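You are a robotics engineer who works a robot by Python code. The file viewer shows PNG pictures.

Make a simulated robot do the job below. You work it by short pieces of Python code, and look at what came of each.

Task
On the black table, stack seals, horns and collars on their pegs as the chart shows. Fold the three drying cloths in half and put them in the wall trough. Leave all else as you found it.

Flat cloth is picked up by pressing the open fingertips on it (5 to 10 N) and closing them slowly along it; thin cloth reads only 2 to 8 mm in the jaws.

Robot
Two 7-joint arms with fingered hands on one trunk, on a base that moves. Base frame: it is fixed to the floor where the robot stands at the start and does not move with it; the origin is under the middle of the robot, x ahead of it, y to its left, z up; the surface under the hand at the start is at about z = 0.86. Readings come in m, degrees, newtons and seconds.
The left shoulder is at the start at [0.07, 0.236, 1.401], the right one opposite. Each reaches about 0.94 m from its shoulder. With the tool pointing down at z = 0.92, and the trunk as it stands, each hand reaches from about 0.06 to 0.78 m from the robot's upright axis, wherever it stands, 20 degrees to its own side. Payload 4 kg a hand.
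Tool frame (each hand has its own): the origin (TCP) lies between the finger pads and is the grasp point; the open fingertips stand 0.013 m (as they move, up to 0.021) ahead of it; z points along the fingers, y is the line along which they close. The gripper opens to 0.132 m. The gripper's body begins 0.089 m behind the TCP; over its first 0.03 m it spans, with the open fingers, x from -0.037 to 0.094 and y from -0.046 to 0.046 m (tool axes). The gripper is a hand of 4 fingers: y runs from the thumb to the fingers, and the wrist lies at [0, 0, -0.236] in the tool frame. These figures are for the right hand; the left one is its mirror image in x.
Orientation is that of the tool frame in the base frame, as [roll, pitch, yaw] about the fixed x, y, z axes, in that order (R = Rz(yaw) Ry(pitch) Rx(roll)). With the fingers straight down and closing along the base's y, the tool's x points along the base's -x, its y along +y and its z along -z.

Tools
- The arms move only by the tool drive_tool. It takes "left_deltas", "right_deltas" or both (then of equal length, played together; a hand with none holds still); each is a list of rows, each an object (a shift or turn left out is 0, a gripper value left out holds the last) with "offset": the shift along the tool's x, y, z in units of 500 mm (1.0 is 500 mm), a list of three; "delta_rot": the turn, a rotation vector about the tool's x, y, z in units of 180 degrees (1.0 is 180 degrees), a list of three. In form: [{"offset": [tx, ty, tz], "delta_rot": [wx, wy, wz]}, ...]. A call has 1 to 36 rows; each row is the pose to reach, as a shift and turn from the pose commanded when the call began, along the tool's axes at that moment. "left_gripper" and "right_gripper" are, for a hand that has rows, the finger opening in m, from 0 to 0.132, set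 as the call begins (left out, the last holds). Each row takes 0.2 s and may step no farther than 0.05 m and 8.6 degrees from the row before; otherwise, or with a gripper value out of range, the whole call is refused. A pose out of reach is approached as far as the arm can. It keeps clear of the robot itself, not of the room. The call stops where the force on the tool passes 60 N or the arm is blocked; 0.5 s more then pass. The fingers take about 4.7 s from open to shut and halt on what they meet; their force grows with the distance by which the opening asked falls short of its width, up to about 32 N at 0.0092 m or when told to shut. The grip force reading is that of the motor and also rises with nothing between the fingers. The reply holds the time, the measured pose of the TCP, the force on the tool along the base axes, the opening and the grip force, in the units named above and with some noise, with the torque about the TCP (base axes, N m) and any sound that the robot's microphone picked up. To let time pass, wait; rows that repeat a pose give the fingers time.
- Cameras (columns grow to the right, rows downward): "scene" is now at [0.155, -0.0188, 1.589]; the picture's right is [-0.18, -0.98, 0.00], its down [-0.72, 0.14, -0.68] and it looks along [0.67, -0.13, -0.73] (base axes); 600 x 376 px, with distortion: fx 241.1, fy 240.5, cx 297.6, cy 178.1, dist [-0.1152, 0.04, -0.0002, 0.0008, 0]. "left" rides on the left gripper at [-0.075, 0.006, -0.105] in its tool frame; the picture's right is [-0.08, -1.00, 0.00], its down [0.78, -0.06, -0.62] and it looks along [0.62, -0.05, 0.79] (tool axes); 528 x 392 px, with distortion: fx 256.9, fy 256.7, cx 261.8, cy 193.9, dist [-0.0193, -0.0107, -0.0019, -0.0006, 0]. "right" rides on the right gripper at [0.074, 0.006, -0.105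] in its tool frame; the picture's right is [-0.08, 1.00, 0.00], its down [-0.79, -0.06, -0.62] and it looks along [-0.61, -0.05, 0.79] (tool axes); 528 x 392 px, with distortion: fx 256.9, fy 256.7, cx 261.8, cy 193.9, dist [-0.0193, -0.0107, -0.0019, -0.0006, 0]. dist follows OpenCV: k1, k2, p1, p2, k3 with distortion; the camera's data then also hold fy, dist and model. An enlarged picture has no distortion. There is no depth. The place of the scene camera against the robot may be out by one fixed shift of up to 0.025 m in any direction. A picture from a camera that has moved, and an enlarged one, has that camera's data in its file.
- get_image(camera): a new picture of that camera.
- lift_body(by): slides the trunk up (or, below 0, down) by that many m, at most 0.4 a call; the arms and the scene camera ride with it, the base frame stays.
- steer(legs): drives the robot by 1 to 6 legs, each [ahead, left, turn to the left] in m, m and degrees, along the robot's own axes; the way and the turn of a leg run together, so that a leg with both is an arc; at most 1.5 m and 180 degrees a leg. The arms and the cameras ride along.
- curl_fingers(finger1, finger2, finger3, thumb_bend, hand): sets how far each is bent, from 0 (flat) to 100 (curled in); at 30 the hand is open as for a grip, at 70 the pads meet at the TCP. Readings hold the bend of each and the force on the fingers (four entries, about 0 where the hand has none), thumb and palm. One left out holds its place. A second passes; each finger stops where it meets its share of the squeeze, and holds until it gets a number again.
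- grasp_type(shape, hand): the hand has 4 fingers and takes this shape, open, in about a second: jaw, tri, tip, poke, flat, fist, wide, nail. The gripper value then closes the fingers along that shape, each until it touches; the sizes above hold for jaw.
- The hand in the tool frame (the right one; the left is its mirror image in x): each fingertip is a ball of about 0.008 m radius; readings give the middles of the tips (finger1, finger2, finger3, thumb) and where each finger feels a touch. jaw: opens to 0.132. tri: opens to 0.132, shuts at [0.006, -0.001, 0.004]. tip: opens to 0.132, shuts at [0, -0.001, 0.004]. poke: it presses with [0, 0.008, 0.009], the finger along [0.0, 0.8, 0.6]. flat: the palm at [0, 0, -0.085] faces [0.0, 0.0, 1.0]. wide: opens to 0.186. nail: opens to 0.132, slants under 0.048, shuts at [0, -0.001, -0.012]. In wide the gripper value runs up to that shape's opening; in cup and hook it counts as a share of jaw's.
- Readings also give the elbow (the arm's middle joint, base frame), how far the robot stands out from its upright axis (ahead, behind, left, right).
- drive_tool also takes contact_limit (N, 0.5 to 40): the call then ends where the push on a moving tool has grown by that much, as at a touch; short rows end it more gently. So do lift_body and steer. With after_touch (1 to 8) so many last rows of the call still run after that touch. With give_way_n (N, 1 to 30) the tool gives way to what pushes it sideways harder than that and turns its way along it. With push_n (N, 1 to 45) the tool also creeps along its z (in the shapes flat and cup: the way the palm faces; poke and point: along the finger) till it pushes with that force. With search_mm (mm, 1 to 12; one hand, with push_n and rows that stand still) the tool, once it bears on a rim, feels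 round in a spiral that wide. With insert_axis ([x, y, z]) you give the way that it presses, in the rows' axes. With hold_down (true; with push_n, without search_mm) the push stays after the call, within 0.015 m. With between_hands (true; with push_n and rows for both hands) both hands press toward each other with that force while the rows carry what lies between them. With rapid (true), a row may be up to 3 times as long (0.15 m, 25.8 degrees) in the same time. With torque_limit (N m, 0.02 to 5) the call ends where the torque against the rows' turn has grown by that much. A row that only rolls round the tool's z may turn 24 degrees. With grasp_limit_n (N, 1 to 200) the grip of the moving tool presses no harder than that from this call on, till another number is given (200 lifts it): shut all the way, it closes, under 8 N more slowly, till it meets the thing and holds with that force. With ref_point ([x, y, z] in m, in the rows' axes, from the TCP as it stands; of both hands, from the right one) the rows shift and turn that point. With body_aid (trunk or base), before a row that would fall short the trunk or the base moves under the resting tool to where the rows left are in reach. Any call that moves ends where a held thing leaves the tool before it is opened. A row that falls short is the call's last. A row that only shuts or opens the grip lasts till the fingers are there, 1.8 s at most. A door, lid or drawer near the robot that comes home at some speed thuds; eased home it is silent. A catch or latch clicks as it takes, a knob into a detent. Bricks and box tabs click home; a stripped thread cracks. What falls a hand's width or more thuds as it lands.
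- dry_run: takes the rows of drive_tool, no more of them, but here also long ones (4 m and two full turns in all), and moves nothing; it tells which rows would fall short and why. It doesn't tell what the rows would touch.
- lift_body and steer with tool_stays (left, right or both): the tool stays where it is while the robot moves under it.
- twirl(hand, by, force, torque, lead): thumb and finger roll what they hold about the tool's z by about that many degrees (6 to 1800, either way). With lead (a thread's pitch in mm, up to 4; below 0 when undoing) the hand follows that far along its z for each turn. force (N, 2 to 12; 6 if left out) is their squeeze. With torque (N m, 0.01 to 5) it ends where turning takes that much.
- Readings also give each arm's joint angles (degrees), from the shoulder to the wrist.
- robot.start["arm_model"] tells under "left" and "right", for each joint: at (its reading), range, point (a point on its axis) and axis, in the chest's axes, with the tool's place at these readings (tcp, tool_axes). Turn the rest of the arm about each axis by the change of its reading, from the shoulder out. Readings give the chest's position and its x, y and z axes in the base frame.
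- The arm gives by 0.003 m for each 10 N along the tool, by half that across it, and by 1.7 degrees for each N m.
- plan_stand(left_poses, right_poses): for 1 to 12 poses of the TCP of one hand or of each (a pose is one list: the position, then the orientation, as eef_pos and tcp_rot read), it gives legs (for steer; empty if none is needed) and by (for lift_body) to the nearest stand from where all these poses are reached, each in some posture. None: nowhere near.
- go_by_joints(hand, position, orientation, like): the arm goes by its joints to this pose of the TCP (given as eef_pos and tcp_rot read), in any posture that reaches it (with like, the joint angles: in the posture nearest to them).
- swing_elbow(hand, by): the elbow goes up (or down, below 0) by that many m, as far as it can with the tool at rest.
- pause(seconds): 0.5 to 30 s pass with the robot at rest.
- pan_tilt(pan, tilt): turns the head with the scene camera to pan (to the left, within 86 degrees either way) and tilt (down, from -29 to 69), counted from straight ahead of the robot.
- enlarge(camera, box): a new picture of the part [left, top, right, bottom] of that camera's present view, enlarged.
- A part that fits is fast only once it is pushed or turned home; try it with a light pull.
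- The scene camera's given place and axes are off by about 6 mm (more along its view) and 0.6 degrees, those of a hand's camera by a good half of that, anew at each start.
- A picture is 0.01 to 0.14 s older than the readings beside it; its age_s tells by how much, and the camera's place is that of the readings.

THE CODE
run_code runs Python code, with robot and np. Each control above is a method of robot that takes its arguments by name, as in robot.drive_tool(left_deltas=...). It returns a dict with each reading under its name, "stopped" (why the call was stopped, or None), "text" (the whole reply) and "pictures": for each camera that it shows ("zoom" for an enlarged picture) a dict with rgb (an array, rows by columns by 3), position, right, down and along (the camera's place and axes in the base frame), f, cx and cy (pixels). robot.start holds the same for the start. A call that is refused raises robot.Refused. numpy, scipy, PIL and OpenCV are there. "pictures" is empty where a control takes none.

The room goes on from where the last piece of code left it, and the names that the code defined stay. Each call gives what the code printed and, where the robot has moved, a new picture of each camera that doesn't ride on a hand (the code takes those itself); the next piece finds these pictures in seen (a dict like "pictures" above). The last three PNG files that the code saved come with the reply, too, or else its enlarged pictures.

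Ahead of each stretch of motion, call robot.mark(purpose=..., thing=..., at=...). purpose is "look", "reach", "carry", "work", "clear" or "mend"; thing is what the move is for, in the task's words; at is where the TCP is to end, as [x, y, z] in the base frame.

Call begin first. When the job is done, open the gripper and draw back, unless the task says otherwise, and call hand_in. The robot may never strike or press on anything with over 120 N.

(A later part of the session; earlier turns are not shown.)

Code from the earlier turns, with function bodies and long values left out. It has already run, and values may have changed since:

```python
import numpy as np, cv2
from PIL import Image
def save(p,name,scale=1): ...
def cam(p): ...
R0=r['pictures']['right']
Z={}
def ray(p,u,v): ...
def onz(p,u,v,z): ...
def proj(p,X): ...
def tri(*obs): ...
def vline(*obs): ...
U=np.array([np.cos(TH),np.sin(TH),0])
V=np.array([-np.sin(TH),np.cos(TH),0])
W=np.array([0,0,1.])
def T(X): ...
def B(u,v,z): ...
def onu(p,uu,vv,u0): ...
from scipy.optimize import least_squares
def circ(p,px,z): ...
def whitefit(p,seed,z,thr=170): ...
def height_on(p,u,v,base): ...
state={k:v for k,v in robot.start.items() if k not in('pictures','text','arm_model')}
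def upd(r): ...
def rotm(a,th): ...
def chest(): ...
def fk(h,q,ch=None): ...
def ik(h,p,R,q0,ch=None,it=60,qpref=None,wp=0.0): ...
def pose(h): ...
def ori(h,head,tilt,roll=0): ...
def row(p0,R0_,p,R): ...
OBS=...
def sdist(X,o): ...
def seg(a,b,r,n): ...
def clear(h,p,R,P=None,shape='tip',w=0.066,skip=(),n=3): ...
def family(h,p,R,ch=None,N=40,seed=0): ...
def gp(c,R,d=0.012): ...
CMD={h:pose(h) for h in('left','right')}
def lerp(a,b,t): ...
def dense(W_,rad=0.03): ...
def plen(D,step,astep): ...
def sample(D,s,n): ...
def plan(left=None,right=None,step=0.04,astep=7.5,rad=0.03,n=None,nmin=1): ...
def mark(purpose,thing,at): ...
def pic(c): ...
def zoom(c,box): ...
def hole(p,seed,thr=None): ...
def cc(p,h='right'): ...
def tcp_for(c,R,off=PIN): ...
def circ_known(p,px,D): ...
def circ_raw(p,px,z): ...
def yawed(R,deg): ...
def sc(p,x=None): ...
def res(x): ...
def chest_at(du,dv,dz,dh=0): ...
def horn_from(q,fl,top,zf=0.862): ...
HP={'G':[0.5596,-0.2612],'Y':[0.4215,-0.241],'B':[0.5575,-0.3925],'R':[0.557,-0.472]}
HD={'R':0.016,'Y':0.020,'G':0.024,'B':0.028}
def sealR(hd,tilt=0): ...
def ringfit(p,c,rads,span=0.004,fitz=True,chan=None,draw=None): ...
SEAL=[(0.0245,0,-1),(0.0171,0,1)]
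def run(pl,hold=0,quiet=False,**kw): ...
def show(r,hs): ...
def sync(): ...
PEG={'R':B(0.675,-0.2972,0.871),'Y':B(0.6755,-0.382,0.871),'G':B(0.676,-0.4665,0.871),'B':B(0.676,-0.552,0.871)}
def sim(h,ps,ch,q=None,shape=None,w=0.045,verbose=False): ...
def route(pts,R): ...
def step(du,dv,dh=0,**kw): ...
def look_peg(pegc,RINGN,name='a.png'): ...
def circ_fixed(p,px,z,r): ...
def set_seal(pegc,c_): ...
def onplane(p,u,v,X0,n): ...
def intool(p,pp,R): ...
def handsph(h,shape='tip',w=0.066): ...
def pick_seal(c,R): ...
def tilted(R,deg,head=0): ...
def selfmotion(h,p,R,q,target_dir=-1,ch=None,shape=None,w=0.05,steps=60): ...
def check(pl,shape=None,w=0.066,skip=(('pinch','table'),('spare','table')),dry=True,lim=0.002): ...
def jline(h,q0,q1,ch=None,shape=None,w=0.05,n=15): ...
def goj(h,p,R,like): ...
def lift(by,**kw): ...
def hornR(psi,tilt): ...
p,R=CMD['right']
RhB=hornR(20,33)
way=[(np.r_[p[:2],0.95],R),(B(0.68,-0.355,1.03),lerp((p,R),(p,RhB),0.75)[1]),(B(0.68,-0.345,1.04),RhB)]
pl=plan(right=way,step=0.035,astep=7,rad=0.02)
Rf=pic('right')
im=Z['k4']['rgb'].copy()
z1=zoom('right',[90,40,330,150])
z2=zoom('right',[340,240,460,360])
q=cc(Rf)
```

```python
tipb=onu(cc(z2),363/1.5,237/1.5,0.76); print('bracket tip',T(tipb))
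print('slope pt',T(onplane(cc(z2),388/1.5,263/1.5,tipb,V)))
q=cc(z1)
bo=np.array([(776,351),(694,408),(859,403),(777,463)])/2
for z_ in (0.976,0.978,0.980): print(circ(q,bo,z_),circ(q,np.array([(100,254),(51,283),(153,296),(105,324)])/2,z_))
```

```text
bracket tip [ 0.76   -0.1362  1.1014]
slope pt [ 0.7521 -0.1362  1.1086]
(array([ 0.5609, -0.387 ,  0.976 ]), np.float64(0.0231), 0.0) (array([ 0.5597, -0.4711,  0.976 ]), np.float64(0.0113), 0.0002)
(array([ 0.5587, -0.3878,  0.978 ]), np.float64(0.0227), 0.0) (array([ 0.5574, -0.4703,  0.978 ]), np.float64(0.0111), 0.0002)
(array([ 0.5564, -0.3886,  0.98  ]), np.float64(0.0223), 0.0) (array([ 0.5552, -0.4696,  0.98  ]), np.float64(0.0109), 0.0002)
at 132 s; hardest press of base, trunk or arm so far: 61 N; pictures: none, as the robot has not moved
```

```python
for k in('brk1','brk2'): OBS.pop(k)
for nm,v0 in(('brkR',-0.136),('brkL',0.485)):
    for i,(u0,z0) in enumerate([(0.735,1.098),(0.71,1.115),(0.685,1.13),(0.66,1.145),(0.63,1.158)]):
        OBS[f'{nm}{i}']=('box',np.array([u0,v0-0.012,z0]),np.array([0.77,v0+0.012,1.175]))
OBS['wall']=('box',np.array([0.758,-2,0]),np.array([1.2,2,3]))
HP['B']=[0.5575,-0.3882]; HP['R']=[0.556,-0.470]; HP['G']=[0.5605,-0.256]; HP['Y']=[0.4215,-0.238]
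for k in HP: OBS['h'+k]=('cyl',*HP[k],0.858,0.981,HD[k]/2+0.001)
PINT=np.array([0,-0.001,0.004])
cB=B(*HP['B'],0.961); pg=tcp_for(cB,RhB,PINT)
p,R=CMD['right']
pl={'right':[lerp((p,R),(pg+W*0.04,RhB),t) for t in np.linspace(0,1,10)[1:]]+[(pg+W*d,RhB) for d in(0.033,0.025,0.017,0.009,0.003,0)]}
assert check(pl,w=0.052)
mark('reach','blue horn',pg)
r=run(pl,right_gripper=0.050)
print(state['right_fingertips'])
za=zoom('right',[170,110,350,245]); save(za,'a.png',2)
```

```text
right 15 rows; ikerr 0.000 q [  24.  -12.   42.  104.   11.  -94. -154.] margins [ 90.  11. 105.  34.  72.  11.  18.] elbow [ 0.1658 -0.2179  1.0579] [(0.009, 10, 'pinch', 'hB'), (0.02, 14, 'spare', 'hG'), (0.022, 14, 'pinch', 'hR'), (0.05, 14, 'spare', 'hB'), (0.065, 14, 'body', 'hB')]
['every row is in reach']
right T [ 0.5546 -0.388   0.964 ] err [-0.0005 -0.     -0.0004] ang 0.2 F [0.2, -0.4, -0.4] w 0.0502 ff [0.1, 0.1, 0.0, 0.1, 0.1] touch None q [24.1, -12.6, 42.6, 104.7, 10.1, -94.0, -153.0] elb [ 0.1652 -0.2177  1.0571]
  t 135.4 stopped None {'hardest press of base, trunk or arm so far': '61 N', 'stops so far': 1} chest z 1.3608
[[0.0228, 0.1029, -0.0123], [0.0001, 0.0321, 0.0042], [-0.0231, 0.1023, -0.0109], [-0.0001, -0.0352, 0.0041]]
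at 135 s; hardest press of base, trunk or arm so far: 61 N; pictures: scene, a.png
```

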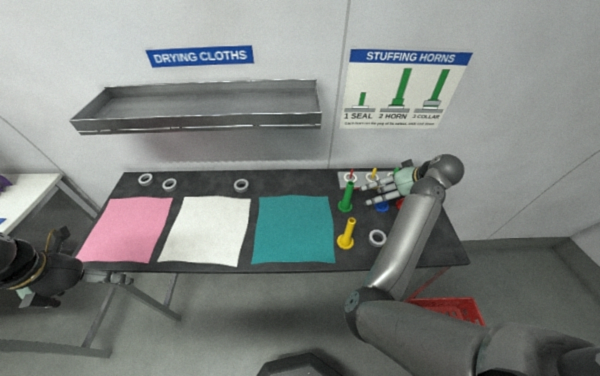

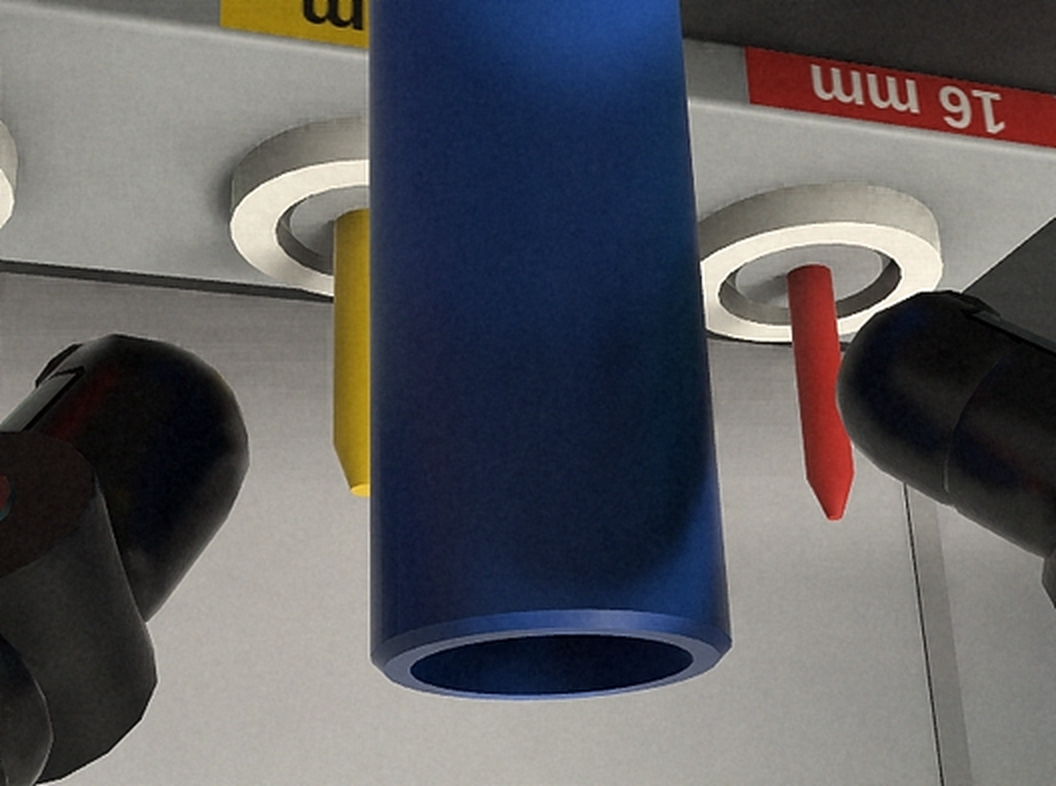

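```python
X,e=tri((cc(za),552/2,663/2),(cc(z1),776/2,407/2)); print(T(X),e)
p,R=CMD['right']; pin=p+R@PINT; d=X-pin; d[2]=0; print('offset',T(d))
assert np.linalg.norm(d)<0.004
r=run({'right':[(p+d,R)]*2},right_gripper=0.012,grasp_limit_n=7)
print(state['right_fingertips'])
p,R=CMD['right']
mark('carry','blue horn',PEG['B']+W*0.112)
r=run({'right':[(p+W*d,R) for d in(0.003,0.010,0.02)]})
Rf=pic('right'); save(Rf,'a.png',2)
zs=zoom('scene',[360,160,430,225]); save(zs,'b.png',1.5)
```

```text
[ 0.554  -0.3893  0.9814] [0.00017743481980890012, 0.0001774348198091121]
offset [-0.003 -0.001  0.   ]
right T [ 0.5517 -0.3889  0.9643] err [0.0001 0.0001 0.0003] ang 0.1 F [0.3, -0.4, 0.2] w 0.0216 ff [0.0, 1.8, 0.0, 0.0, 2.0] touch [None, [0.001, 0.0145, 0.0054], None, [-0.0008, -0.0136, 0.0048]] q [23.9, -12.8, 42.8, 105.2, 9.9, -94.2, -153.2] elb [ 0.1643 -0.2167  1.0571]
  t 136.3 stopped None {'hardest press of base, trunk or arm so far': '61 N', 'stops so far': 1} chest z 1.3608
[[0.0228, 0.1029, -0.0123], [-0.0006, 0.0199, 0.006], [-0.0231, 0.1023, -0.0109], [0.0003, -0.0219, 0.0042]]
right T [ 0.5511 -0.3893  0.9838] err [-0.0005 -0.0004 -0.0005] ang 0.1 F [0.4, -0.1, -1.0] w 0.0235 ff [0.0, 6.6, 0.1, 0.1, 6.6] touch [None, [0.0003, 0.013, 0.0052], None, [0.0, -0.0148, 0.0038]] q [24.1, -11.5, 41.0, 107.0, 10.0, -97.0, -151.1] elb [ 0.1673 -0.2235  1.056 ]
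  t 137.4 stopped None {'hardest press of base, trunk or arm so far': '61 N', 'stops so far': 1} chest z 1.3608
at 137 s; hardest press of base, trunk or arm so far: 61 N; pictures: scene, a.png, b.png
```

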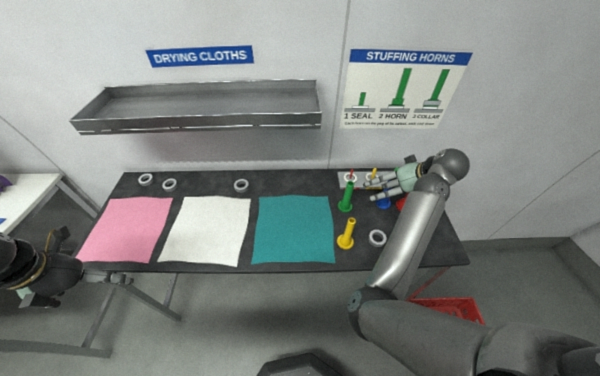

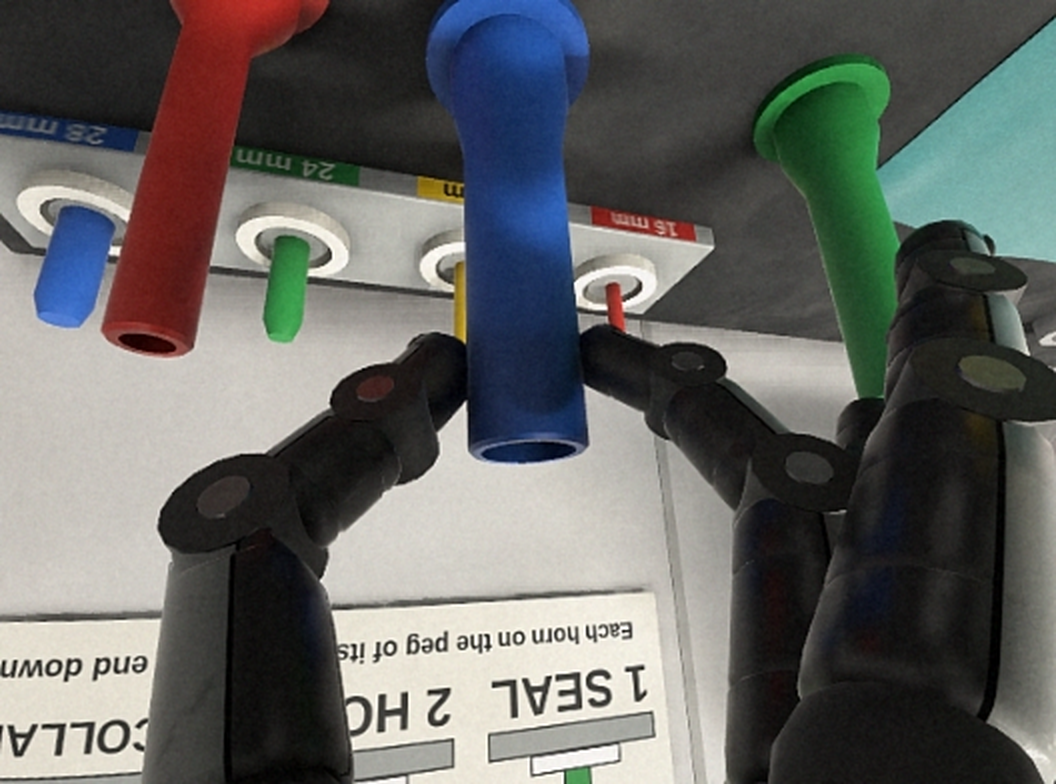

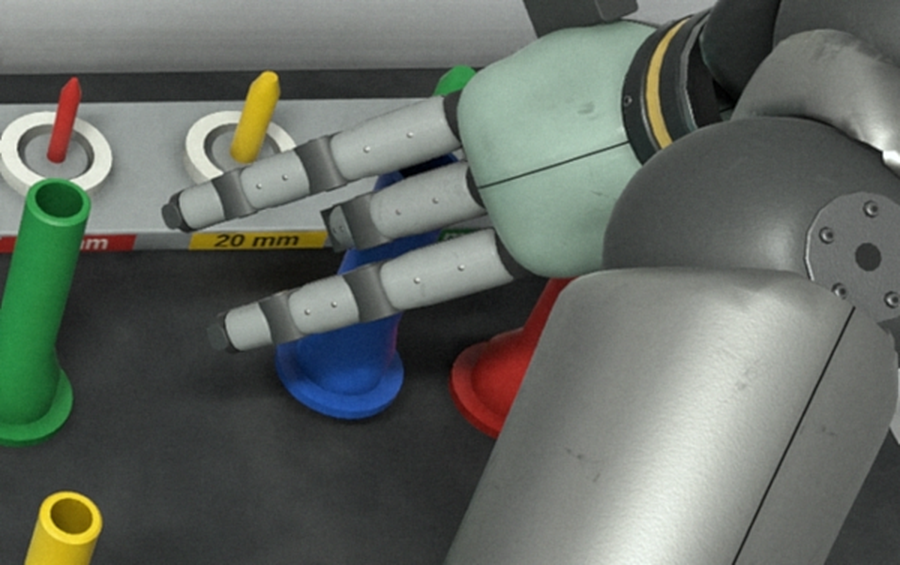

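```python
def horn_in_hand(img,top_px,flL,flR,name=None):
    q=cc(img); p,R=pose('right')
    # top centre: on the vertical plane through the pinch axis, corrected by the tilt
    oL,dL=ray(q,*flL); oR,dR=ray(q,*flR); half=np.arccos(dL@dR)/2; dm=(dL+dR)/np.linalg.norm(dL+dR)
    fw=np.cross(R[:,1],W); fw/=np.linalg.norm(fw); pin=p+R@np.array([0,-0.001,0.0045])
    top=onplane(q,*top_px,pin,fw)
    f1=oL+dm*0.0248/np.sin(half)
    s=least_squares(lambda t:np.linalg.norm(oL+dm*t[0]-top)-0.1175,[0.19]); f2=oL+dm*s.x[0]
    print('top',T(top),'pin',T(pin),'flange by size',T(f1),'by length',T(f2))
    return top,f1,f2
zf=zoom('right',[195,0,315,90]); save(zf,'a.png',1.5)
top,f1,f2=horn_in_hand(Rf,(528/2,450/2),(427/2,55/2),(590/2,45/2))
print('scene flange',circ(sc(zs),np.array([(276,358),(295,392),(350,412),(390,398),(403,370)])/1.5,0.882))
```

```text
top [ 0.5537 -0.3892  1.0012] pin [ 0.5538 -0.3894  0.98  ] flange by size [ 0.5508 -0.3908  0.8775] by length [ 0.546  -0.3923  0.884 ]
scene flange (array([ 0.5548, -0.3898,  0.882 ]), np.float64(0.051), 0.0007)
at 137 s; hardest press of base, trunk or arm so far: 61 N; pictures: a.png
```

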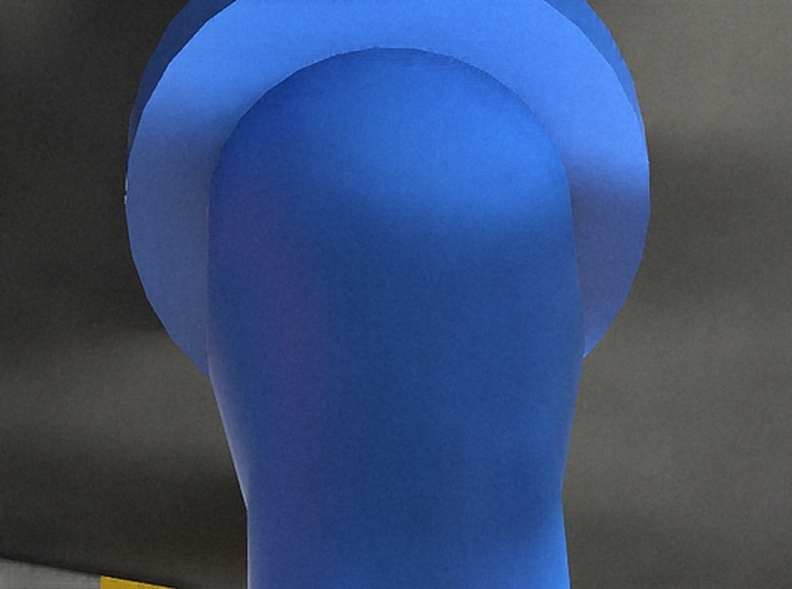

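```python
HOFF=np.array([0,-0.001,0.0045])
def carry_horn(k,via,psi,name):
    p,R=CMD['right']; pin=p+R@HOFF; ps0=np.degrees(np.arctan2(R[:,2]@V,R[:,2]@U))
    Rn=yawed(R,psi-ps0); zc=pin[2]+0.064
    way=[(p+W*0.064,R)]+[(tcp_for(B(u,v,zc),lerp((p,R),(p,Rn),(i+1)/(len(via)+1))[1],HOFF),lerp((p,R),(p,Rn),(i+1)/(len(via)+1))[1]) for i,(u,v) in enumerate(via)]
    way+=[(tcp_for(np.r_[PEG[k][:2],zc],Rn,HOFF),Rn),(tcp_for(np.r_[PEG[k][:2],zc-0.010],Rn,HOFF),Rn)]
    pl=plan(right=way,step=0.03,rad=0.025)
    OBS.pop('h'+k,None)
    assert check(pl,w=0.03)
    # flange clearance
    fl=min((float(min(sdist(np.array([p_+R_@HOFF-W*dz]),o)[0]-rr for dz,rr in((0.085,0.025),(0.06,0.017),(0.03,0.014),(0,0.014)))),nm) for p_,R_ in pl['right'] for nm,o in OBS.items() if nm[0] in'hi' )
    print('horn clearance',fl); assert fl[0]>0.004
    mark('carry',name,tcp_for(PEG[k]+W*0.111,Rn,HOFF))
    r=run(pl)
    Rf=pic('right'); zf=zoom('right',[180,0,330,110]); save(zf,'a.png',2)
    return Rf,zf
PEG['B']=B(0.6727,-0.5508,0.871)
Rf,zf=carry_horn('B',[(0.64,-0.44)],5,'blue horn')
c=proj(sc(seen['scene']) if False else sc(pic('scene')),PEG['B']+W*0.05)[0]
zs=zoom('scene',[c[0]-45,c[1]-32,c[0]+45,c[1]+28]); save(zs,'b.png',1.5)
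```

```text
right 11 rows; ikerr 0.000 q [  44.   12.   42.   73.   12.  -87. -141.] margins [ 91.  13. 105.  35.  71.  11.  22.] elbow [ 0.2738 -0.3459  1.1353] [(0.042, 0, 'pinch', 'hR'), (0.042, 0, 'spare', 'hG'), (0.07, 10, 'pinch', 'wall'), (0.074, 10, 'spare', 'wall'), (0.078, 0, 'spare', 'hY')]
['every row is in reach']
horn clearance (0.03443490392497406, 'hR')
right T [ 0.6707 -0.5508  1.0382] err [ 0.0005 -0.0008  0.0004] ang 0.3 F [0.0, 0.0, -1.0] w 0.0235 ff [0.0, 6.4, 0.0, 0.0, 6.5] touch [None, [0.0013, 0.0129, 0.0046], None, [-0.0012, -0.0152, 0.0047]] q [43.1, 11.5, 42.6, 74.3, 8.1, -87.8, -138.2] elb [ 0.2717 -0.3464  1.1311]
  t 140.2 stopped None {'hardest press of base, trunk or arm so far': '61 N', 'stops so far': 1} chest z 1.3609
at 140 s; hardest press of base, trunk or arm so far: 61 N; pictures: scene, a.png, b.png
```

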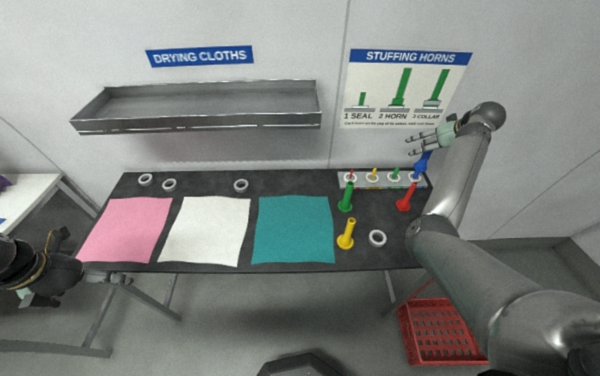

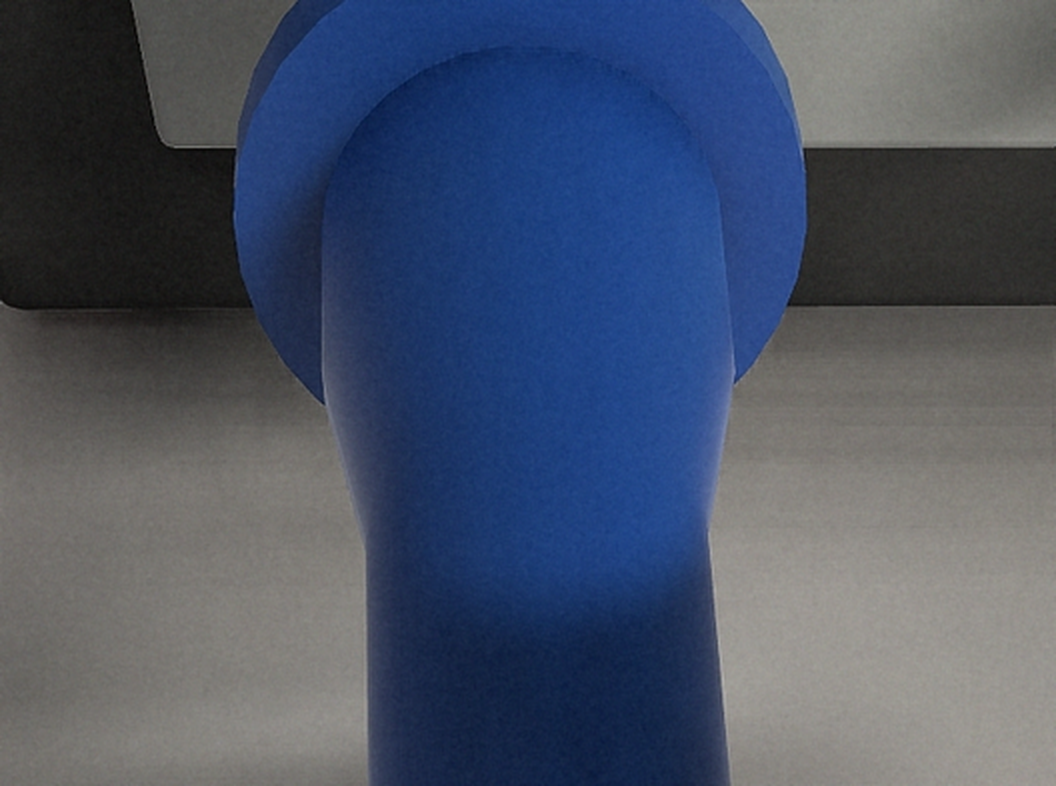

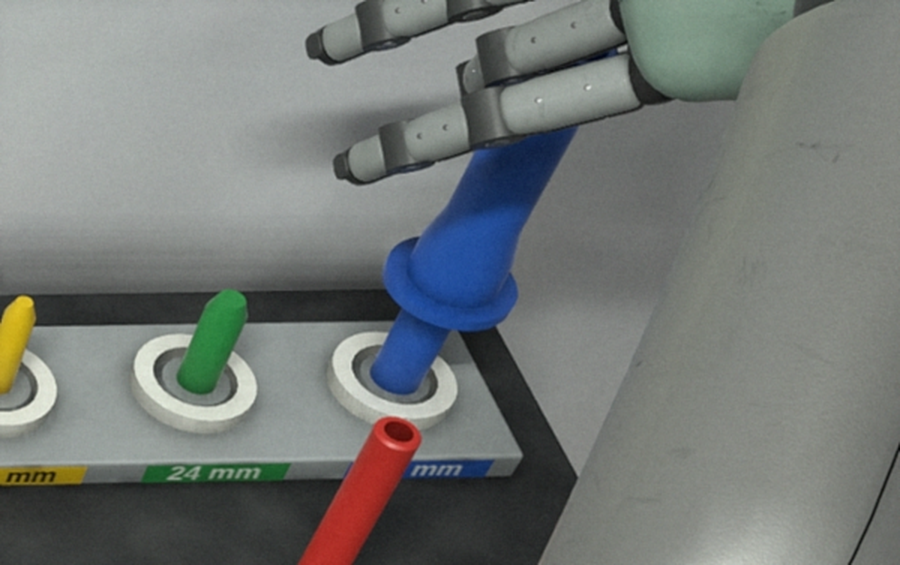

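```python
def flange_vs_seal(k,zs,zf_,chan):
    q=sc(zs); cs,n=ringfit(q,PEG[k]+W*0.008,SEAL,span=0.004,fitz=False)
    p,R=pose('right'); pin=p+R@HOFF
    return cs,n
q=sc(zs); cs,n=ringfit(q,PEG['B']+W*0.008,SEAL,span=0.004,fitz=False); print('seal',T(cs),n)
print('flange',circ(q,np.array([(385,270),(418,237),(402,300),(470,325),(505,315),(518,290)])/1.5,0.936))
def lower_horn(k,name,zseat=0.9815):
    p,R=CMD['right']; pin=p+R@HOFF; d=PEG[k]-pin; d[2]=0; p=p+d
    dz=pin[2]-zseat
    mark('carry',name,p-W*dz)
    r=run({'right':[(p-W*x,R) for x in np.arange(0.005,dz+0.009,0.005)]},contact_limit=4)
    p,R=pose('right'); print('pin',T(p+R@HOFF))
    Rf=pic('right'); save(Rf,'a.png',1.5)
    c=proj(sc(pic('scene')),PEG[k]+W*0.04)[0]
    zs=zoom('scene',[c[0]-45,c[1]-32,c[0]+45,c[1]+28]); save(zs,'b.png',1.5)
```

```text
seal [ 0.6751 -0.5492  0.879 ] 69
flange (array([ 0.6743, -0.5504,  0.936 ]), np.float64(0.0509), 0.0007)
at 140 s; hardest press of base, trunk or arm so far: 61 N; pictures: none, as the robot has not moved
```

```python
PEG['B']=B(0.673,-0.5503,0.871)
lower_horn('B','blue horn')
```

```text
right T [ 0.6708 -0.5497  0.9849] err [ 0.0003 -0.0002  0.0067] ang 0.1 F [0.7, -0.2, 0.5] w 0.0235 ff [0.1, 6.6, 0.1, 0.1, 6.7] touch [None, [0.0012, 0.0126, 0.0048], None, [-0.0005, -0.0154, 0.0039]] q [41.8, 9.4, 46.1, 70.2, 10.6, -81.2, -143.7] elb [ 0.2666 -0.3373  1.1232]
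  t 143.3 stopped stopped in row 12 (right hand): the force on the tool changed by as much as was asked; the commanded pose now lies on the row's line, as far along as the tool got {'hardest press of base, trunk or arm so far': '61 N', 'stops so far': 1} chest z 1.361
pin [ 0.6733 -0.5505  0.9811]
at 143 s; hardest press of base, trunk or arm so far: 61 N; pictures: scene, a.png, b.png
```

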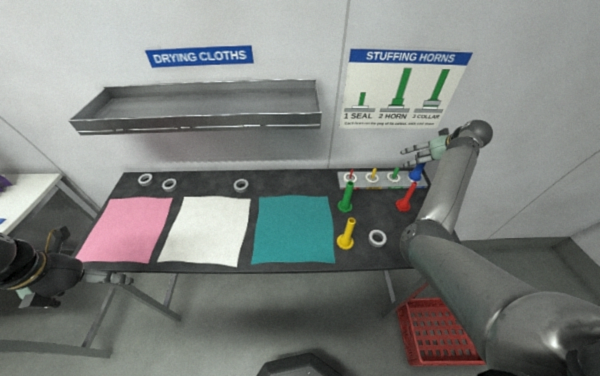

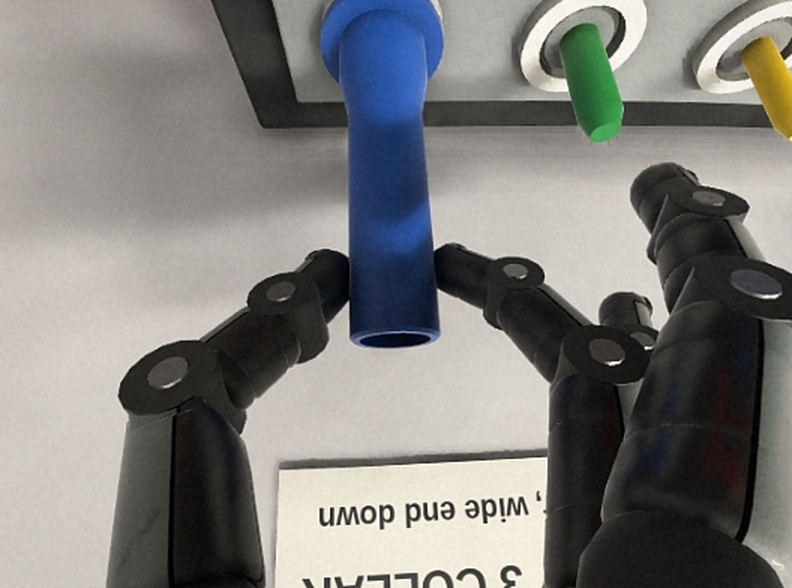

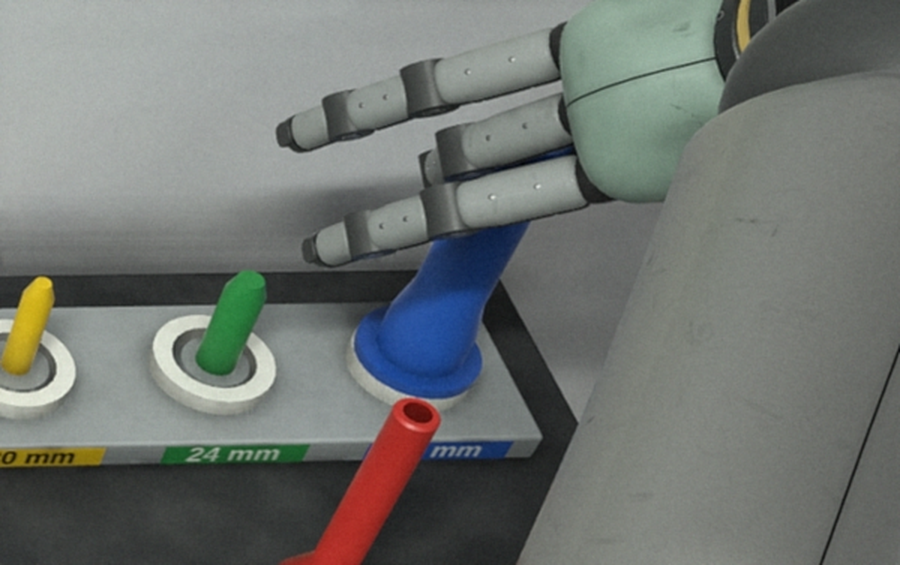

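```python
def installed(k): OBS['i'+k]=('cyl',*T(PEG[k])[:2],0.87,1.003,HD[k]/2+0.001); OBS.pop('p'+k,None)
def to_horn(k,psi,prev,name,zc=1.035,via=[]):
    p,R=CMD['right']; Rn=hornR(psi,33); w=HD[k]+0.024
    mark('clear',prev,p+W*0.05)
    r=run({'right':[(p,R)]},right_gripper=max(w,state['right_gripper_width']+0.018),quiet=True)
    pg=tcp_for(B(*HP[k],0.961),Rn,HOFF)
    way=[(np.r_[p[:2],zc],R)]+[(B(u,v,zc),lerp((p,R),(p,Rn),0.5)[1]) for u,v in via]+[(np.r_[pg[:2],zc],Rn),(pg+W*0.042,Rn)]
    pl=plan(right=way,step=0.04,rad=0.025)
    assert check(pl,w=w)
    mark('reach',name,pg)
    r=run(pl,right_gripper=w)
    img=pic('right'); c=proj(cc(img),B(*HP[k],0.981))[0]
    z1=zoom('right',[c[0]-50,c[1]-38,c[0]+50,c[1]+38]); 
    im=cv2.resize(z1['rgb'],None,fx=2,fy=2,interpolation=cv2.INTER_CUBIC)
    ang=np.linspace(0,2*np.pi,48,endpoint=False); E=np.c_[np.cos(ang),np.sin(ang),0*ang]
    for x in proj(cc(z1),B(*HP[k],0.981)+(HD[k]/2-0.003)*E): cv2.circle(im,(int(round(2*x[0]+.5)),int(round(2*x[1]+.5))),2,(255,0,255),-1)
    Image.fromarray(im).save('a.png'); save(img,'b.png',1.5)
    return z1
installed('B')
z1=to_horn('G',14,'blue horn','green horn')
```

```text
right 11 rows; ikerr 0.000 q [  14.   -4.    8.  111.   20.  -93. -123.] margins [ 80.  19. 103.  32.  64.  18.  29.] elbow [ 0.1225 -0.2574  1.0326] [(0.007, 0, 'pinch', 'iB'), (0.015, 10, 'pinch', 'hG'), (0.041, 6, 'spare', 'hG'), (0.059, 10, 'cam', 'hY'), (0.062, 0, 'spare', 'iB')]
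['every row is in reach']
right T [ 0.557  -0.2547  1.0069] err [-0.0008  0.0009  0.0001] ang 0.2 F [0.3, -0.1, -0.6] w 0.047 ff [0.1, 0.0, 0.0, 0.0, 0.0] touch None q [13.2, -4.9, 8.4, 112.7, 17.5, -92.6, -121.0] elb [ 0.1186 -0.2556  1.031 ]
  t 147.4 stopped None {'hardest press of base, trunk or arm so far': '61 N', 'stops so far': 1} chest z 1.361
at 147 s; hardest press of base, trunk or arm so far: 61 N; pictures: scene, a.png, b.png
```

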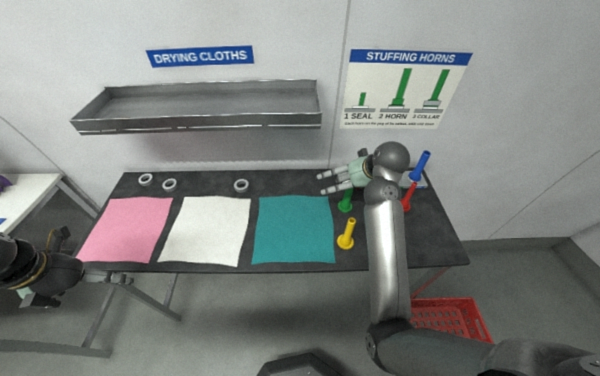

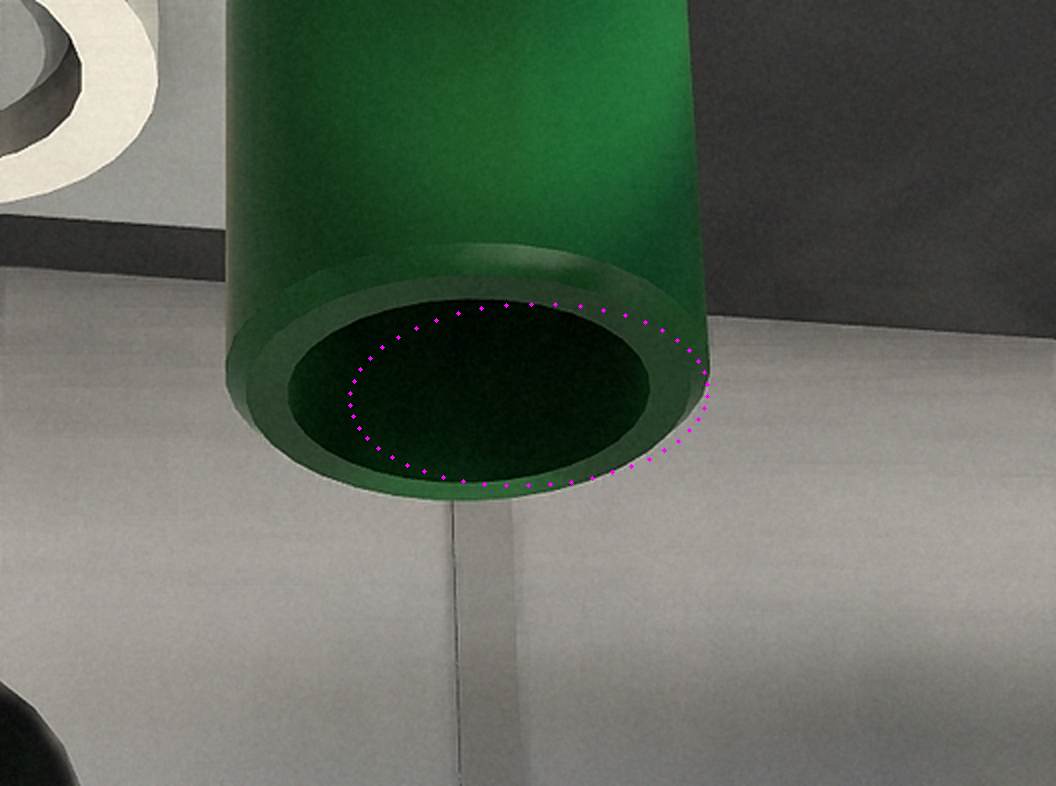

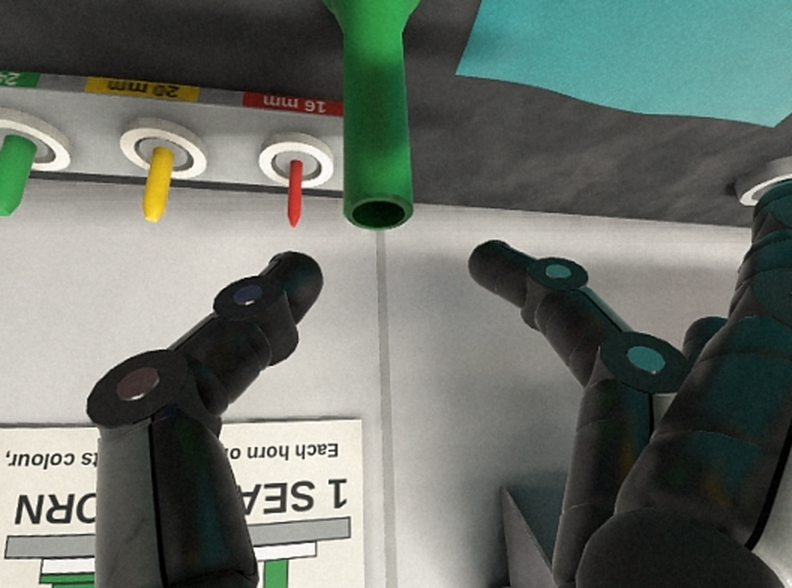

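```python
img=pic('right'); q=cc(img)
tipb=onu(q,502/1.5,484/1.5,0.76); print('bracket',T(tipb),T(onplane(q,555/1.5,586/1.5,tipb,V)))
def grab_horn(k,px,name):
    X,d=circ_known(cc(z1),np.array(px)/2,HD[k]-0.006); X2=circ_raw(cc(z1),np.array(px)/2,0.9812)[0]; print('top',T(X),T(X2))
    X=(X+X2)/2
    p,R=CMD['right']; pg=tcp_for(np.r_[X[:2],0.961],R,HOFF)
    mark('reach',name,pg)
    r=run({'right':[(pg+W*d,R) for d in(0.034,0.02,0.007,0)]},quiet=True)
    r=run({'right':[CMD['right']]*3},right_gripper=HD[k]-0.016 if HD[k]>0.027 else 0.0,grasp_limit_n=7)
    p,R=CMD['right']; mark('carry',name,PEG[k]+W*0.112)
    r=run({'right':[(p+W*d,R) for d in(0.003,0.010,0.02)]})
    Rf=pic('right'); save(Rf,'a.png',1.5)
    c=proj(sc(pic('scene')),np.r_[X[:2],0.92])[0]
    zs=zoom('scene',[c[0]-45,c[1]-32,c[0]+45,c[1]+28]); save(zs,'b.png',1.5); return Rf,zs
Rf,zs=grab_horn('G',[(469,298),(288,393),(650,388),(469,482)],'green horn')
```

```text
bracket [ 0.76   -0.1344  1.1004] [ 0.6992 -0.1344  1.1506]
top [ 0.5598 -0.2591  0.9814] [ 0.5601 -0.2591  0.9812]
right T [ 0.557  -0.2587  0.9649] err [ 0.      0.     -0.0001] ang 0.0 F [0.4, -0.3, -0.3] w 0.0197 ff [0.0, 6.3, 0.1, 0.0, 6.4] touch [None, [-0.0008, 0.0108, 0.0039], None, [0.0001, -0.0116, 0.0032]] q [11.1, -9.2, 12.7, 109.2, 15.5, -86.1, -124.6] elb [ 0.1023 -0.2347  1.0299]
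  t 150.9 stopped None {'hardest press of base, trunk or arm so far': '61 N', 'stops so far': 1} chest z 1.361
right T [ 0.5574 -0.2591  0.9847] err [ 0.0005 -0.0004 -0.0002] ang 0.1 F [0.4, -0.2, -0.9] w 0.0197 ff [0.0, 6.2, 0.0, 0.1, 6.2] touch [None, [0.0002, 0.0109, 0.0062], None, [-0.0005, -0.0122, 0.0028]] q [12.1, -7.3, 11.2, 110.9, 15.8, -89.2, -122.8] elb [ 0.1097 -0.2439  1.0302]
  t 152.0 stopped None {'hardest press of base, trunk or arm so far': '61 N', 'stops so far': 1} chest z 1.361
at 152 s; hardest press of base, trunk or arm so far: 61 N; pictures: scene, a.png, b.png
```

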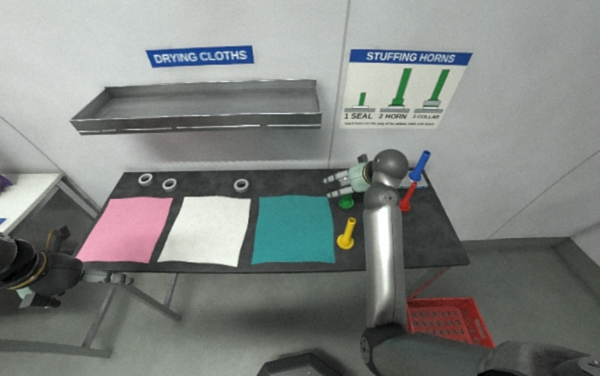

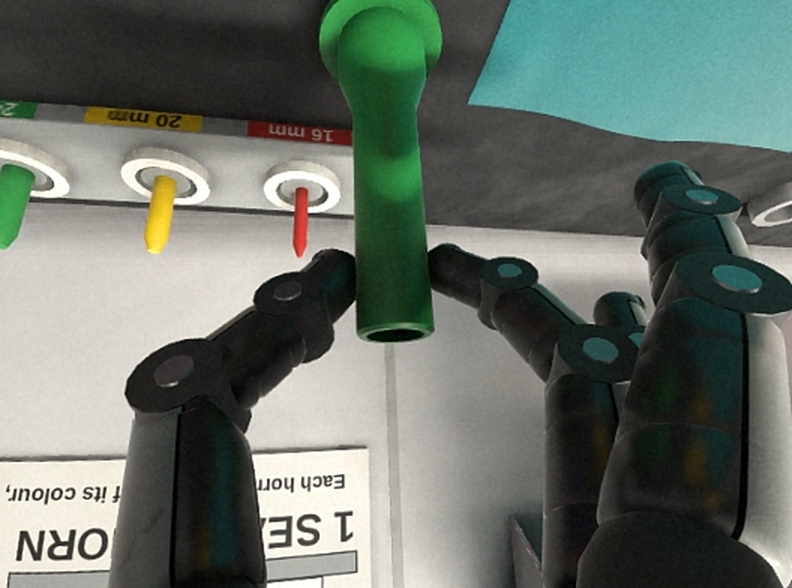

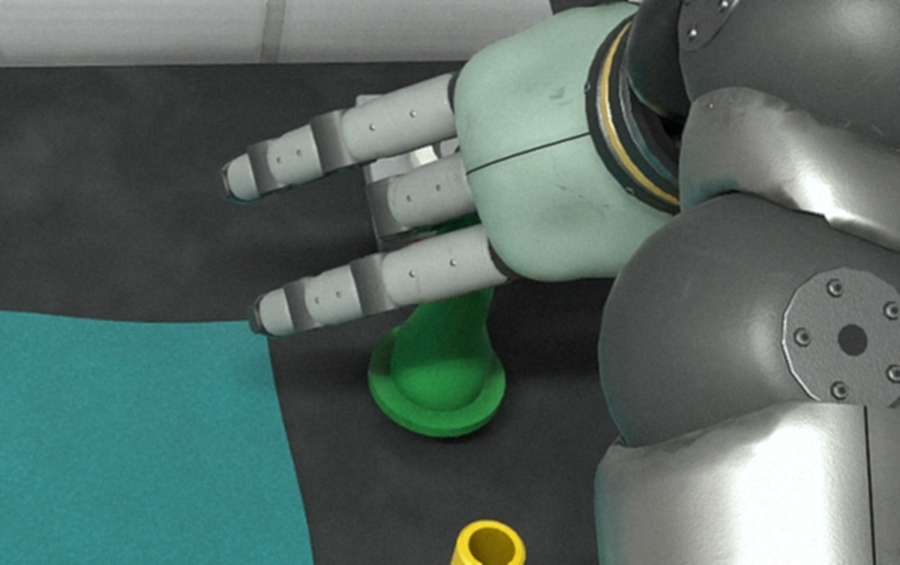

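```python
Rf,zf=carry_horn('G',[(0.64,-0.37)],5,'green horn')
PEG['G']=B(0.6737,-0.4657,0.871)
lower_horn('G','green horn')
```

```text
right 12 rows; ikerr 0.000 q [  38.    5.   33.   82.   13.  -88. -133.] margins [ 79.  17. 114.  31.  67.  17.  39.] elbow [ 0.2524 -0.3078  1.1086] [(0.046, 11, 'pinch', 'iB'), (0.054, 0, 'cam', 'hY'), (0.069, 11, 'pinch', 'wall'), (0.073, 11, 'spare', 'wall'), (0.074, 0, 'spare', 'hY')]
['every row is in reach']
horn clearance (0.04480377350094756, 'iB')
right T [ 0.6715 -0.4651  1.0381] err [ 0.0002 -0.0004 -0.0006] ang 0.3 F [0.0, 0.2, -0.7] w 0.0197 ff [0.0, 6.3, 0.0, 0.0, 6.3] touch [None, [0.0002, 0.0108, 0.0049], None, [-0.0003, -0.0123, 0.003]] q [38.0, 5.1, 34.0, 83.3, 11.3, -89.0, -132.2] elb [ 0.2528 -0.308   1.106 ]
  t 154.9 stopped None {'hardest press of base, trunk or arm so far': '61 N', 'stops so far': 1} chest z 1.3612
right T [ 0.6713 -0.4654  0.986 ] err [ 0.0002 -0.0005  0.0079] ang 0.1 F [1.2, -0.5, 1.3] w 0.0197 ff [0.1, 6.7, 0.0, 0.0, 7.1] touch [None, [0.0002, 0.0111, 0.0046], None, [0.0004, -0.0125, 0.0037]] q [36.8, 2.5, 37.6, 79.4, 13.7, -82.2, -137.8] elb [ 0.2445 -0.2951  1.098 ]
  t 158.0 stopped stopped in row 12 (right hand): the force on the tool changed by as much as was asked; the commanded pose now lies on the row's line, as far along as the tool got {'hardest press of base, trunk or arm so far': '61 N', 'stops so far': 1} chest z 1.3604
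pin [ 0.6739 -0.4662  0.9822]
at 158 s; hardest press of base, trunk or arm so far: 61 N; pictures: scene, a.png, b.png
```

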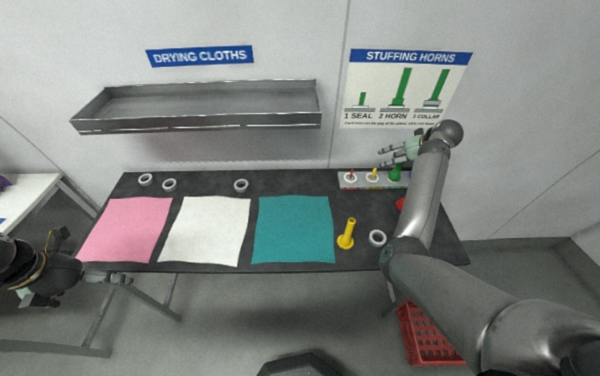

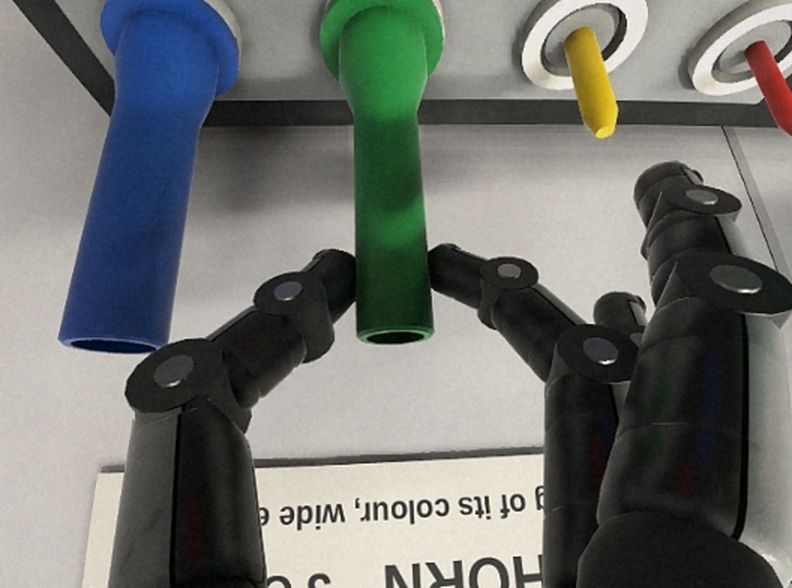

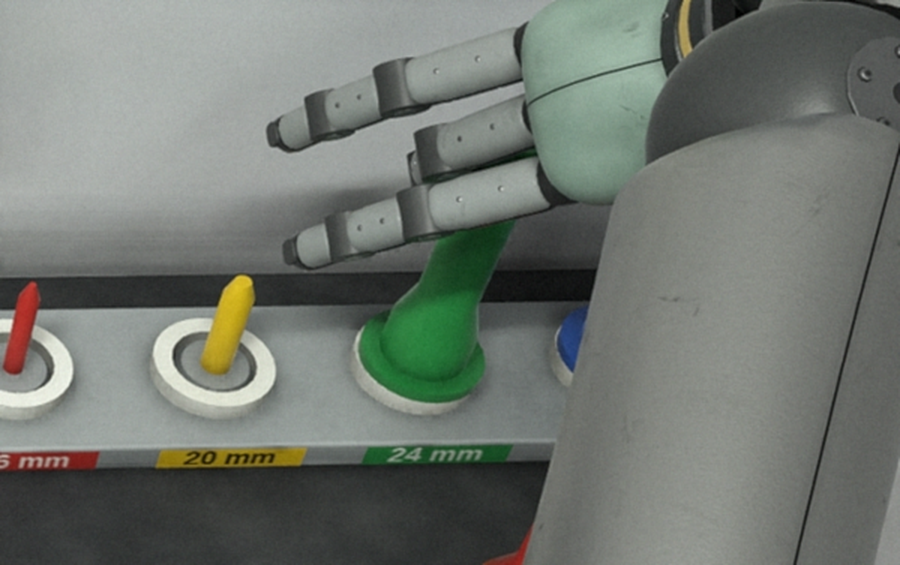

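```python
installed('G')
z1=to_horn('Y',10,'green horn','yellow horn',zc=1.03)
```

```text
right 12 rows; ikerr 0.000 q [  -8.    6.   -5.  136.   18.  -95. -100.] margins [ 58.  21. 111.   7.  64.  15.  35.] elbow [-0.0007 -0.3334  1.0143] [(0.008, 0, 'pinch', 'iG'), (0.015, 11, 'pinch', 'hY'), (0.029, 0, 'pinch', 'iB'), (0.046, 7, 'spare', 'hY'), (0.053, 0, 'cam', 'hR')]
['every row is in reach']
right T [ 0.4189 -0.2362  1.0061] err [-0.      0.0012 -0.0007] ang 0.1 F [0.2, -0.1, -0.2] w 0.0432 ff [0.1, 0.1, 0.0, 0.0, 0.0] touch None q [-9.1, 6.1, -5.4, 136.7, 17.9, -94.2, -100.3] elb [-0.0032 -0.3357  1.015 ]
  t 162.6 stopped None {'hardest press of base, trunk or arm so far': '61 N', 'stops so far': 1} chest z 1.3607
at 163 s; hardest press of base, trunk or arm so far: 61 N; pictures: scene, a.png, b.png
```

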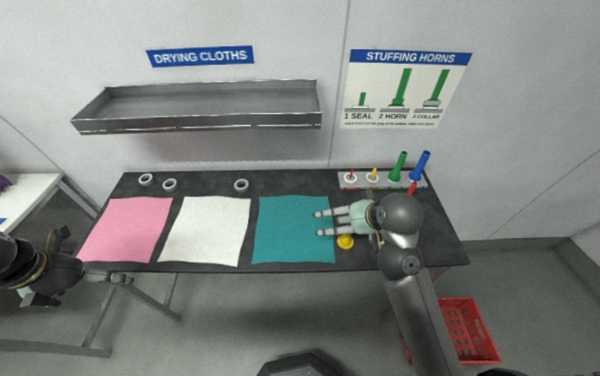

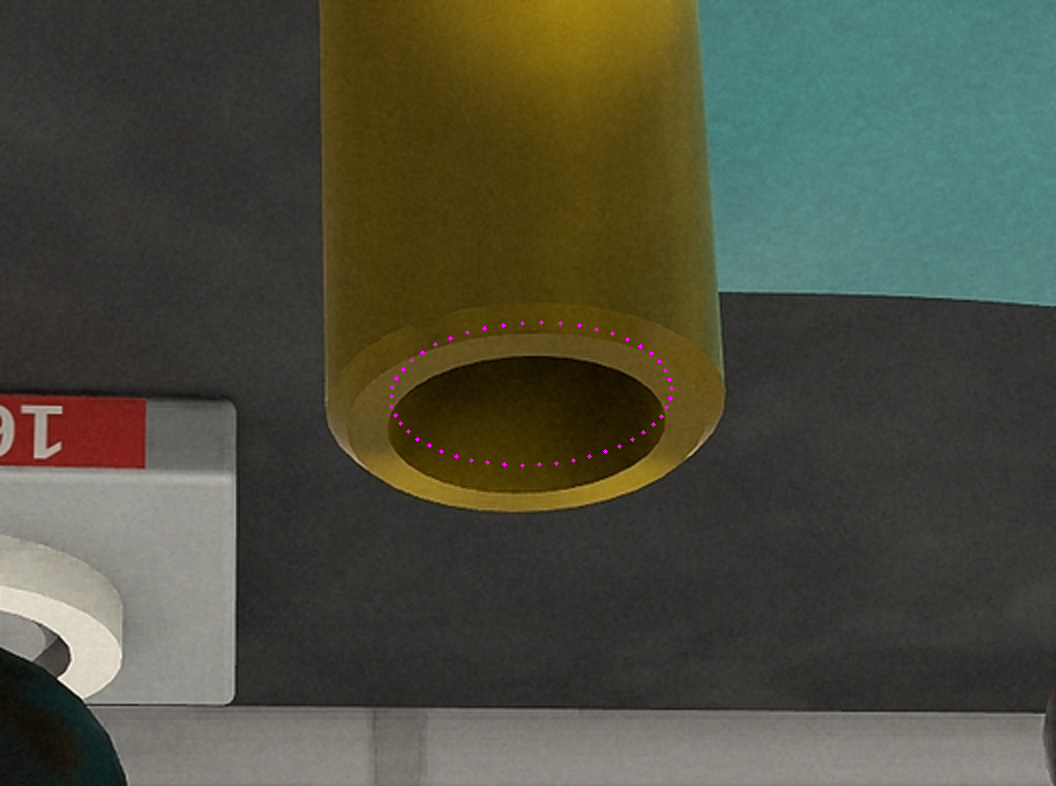

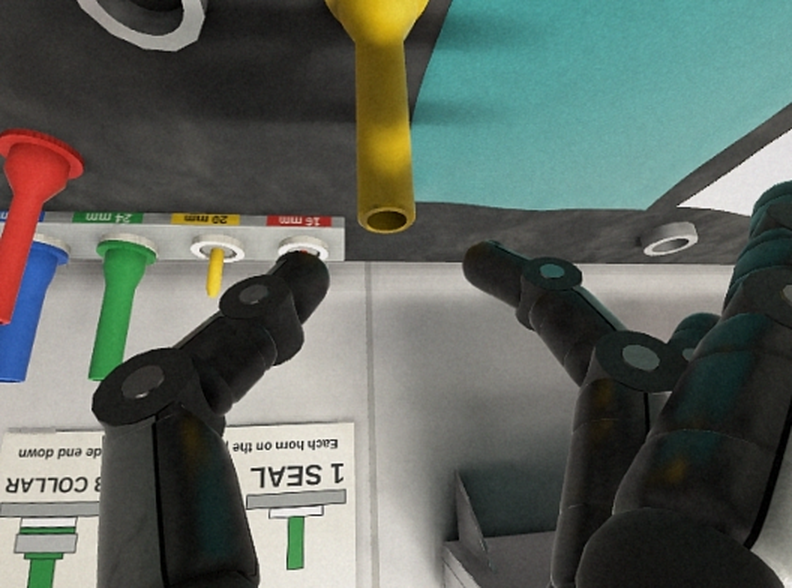

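```python
Rf,zs=grab_horn('Y',[(530,356),(388,428),(666,421),(524,493)],'yellow horn')
```

```text
top [ 0.4233 -0.238   0.9818] [ 0.4243 -0.2379  0.9812]
right T [ 0.4208 -0.2377  0.9648] err [-0.0001 -0.0002  0.0001] ang 0.1 F [0.6, -0.1, -0.3] w 0.0151 ff [0.0, 6.5, 0.1, 0.0, 6.6] touch [None, [-0.0004, 0.0092, 0.0051], None, [-0.0003, -0.0097, 0.0041]] q [-12.6, 1.0, -3.2, 132.3, 18.3, -86.4, -105.9] elb [-0.0286 -0.3094  1.0149]
  t 166.1 stopped None {'hardest press of base, trunk or arm so far': '61 N', 'stops so far': 1} chest z 1.3605
right T [ 0.4205 -0.2375  0.985 ] err [-0.0002  0.0003  0.0002] ang 0.1 F [0.4, -0.3, -1.0] w 0.0151 ff [0.0, 6.5, 0.0, 0.0, 6.4] touch [None, [-0.0003, 0.0086, 0.0046], None, [-0.0001, -0.0097, 0.0037]] q [-10.9, 3.7, -4.3, 134.5, 18.0, -90.2, -102.8] elb [-0.0165 -0.3235  1.014 ]
  t 167.1 stopped None {'hardest press of base, trunk or arm so far': '61 N', 'stops so far': 1} chest z 1.3605
at 167 s; hardest press of base, trunk or arm so far: 61 N; pictures: scene, a.png, b.png
```

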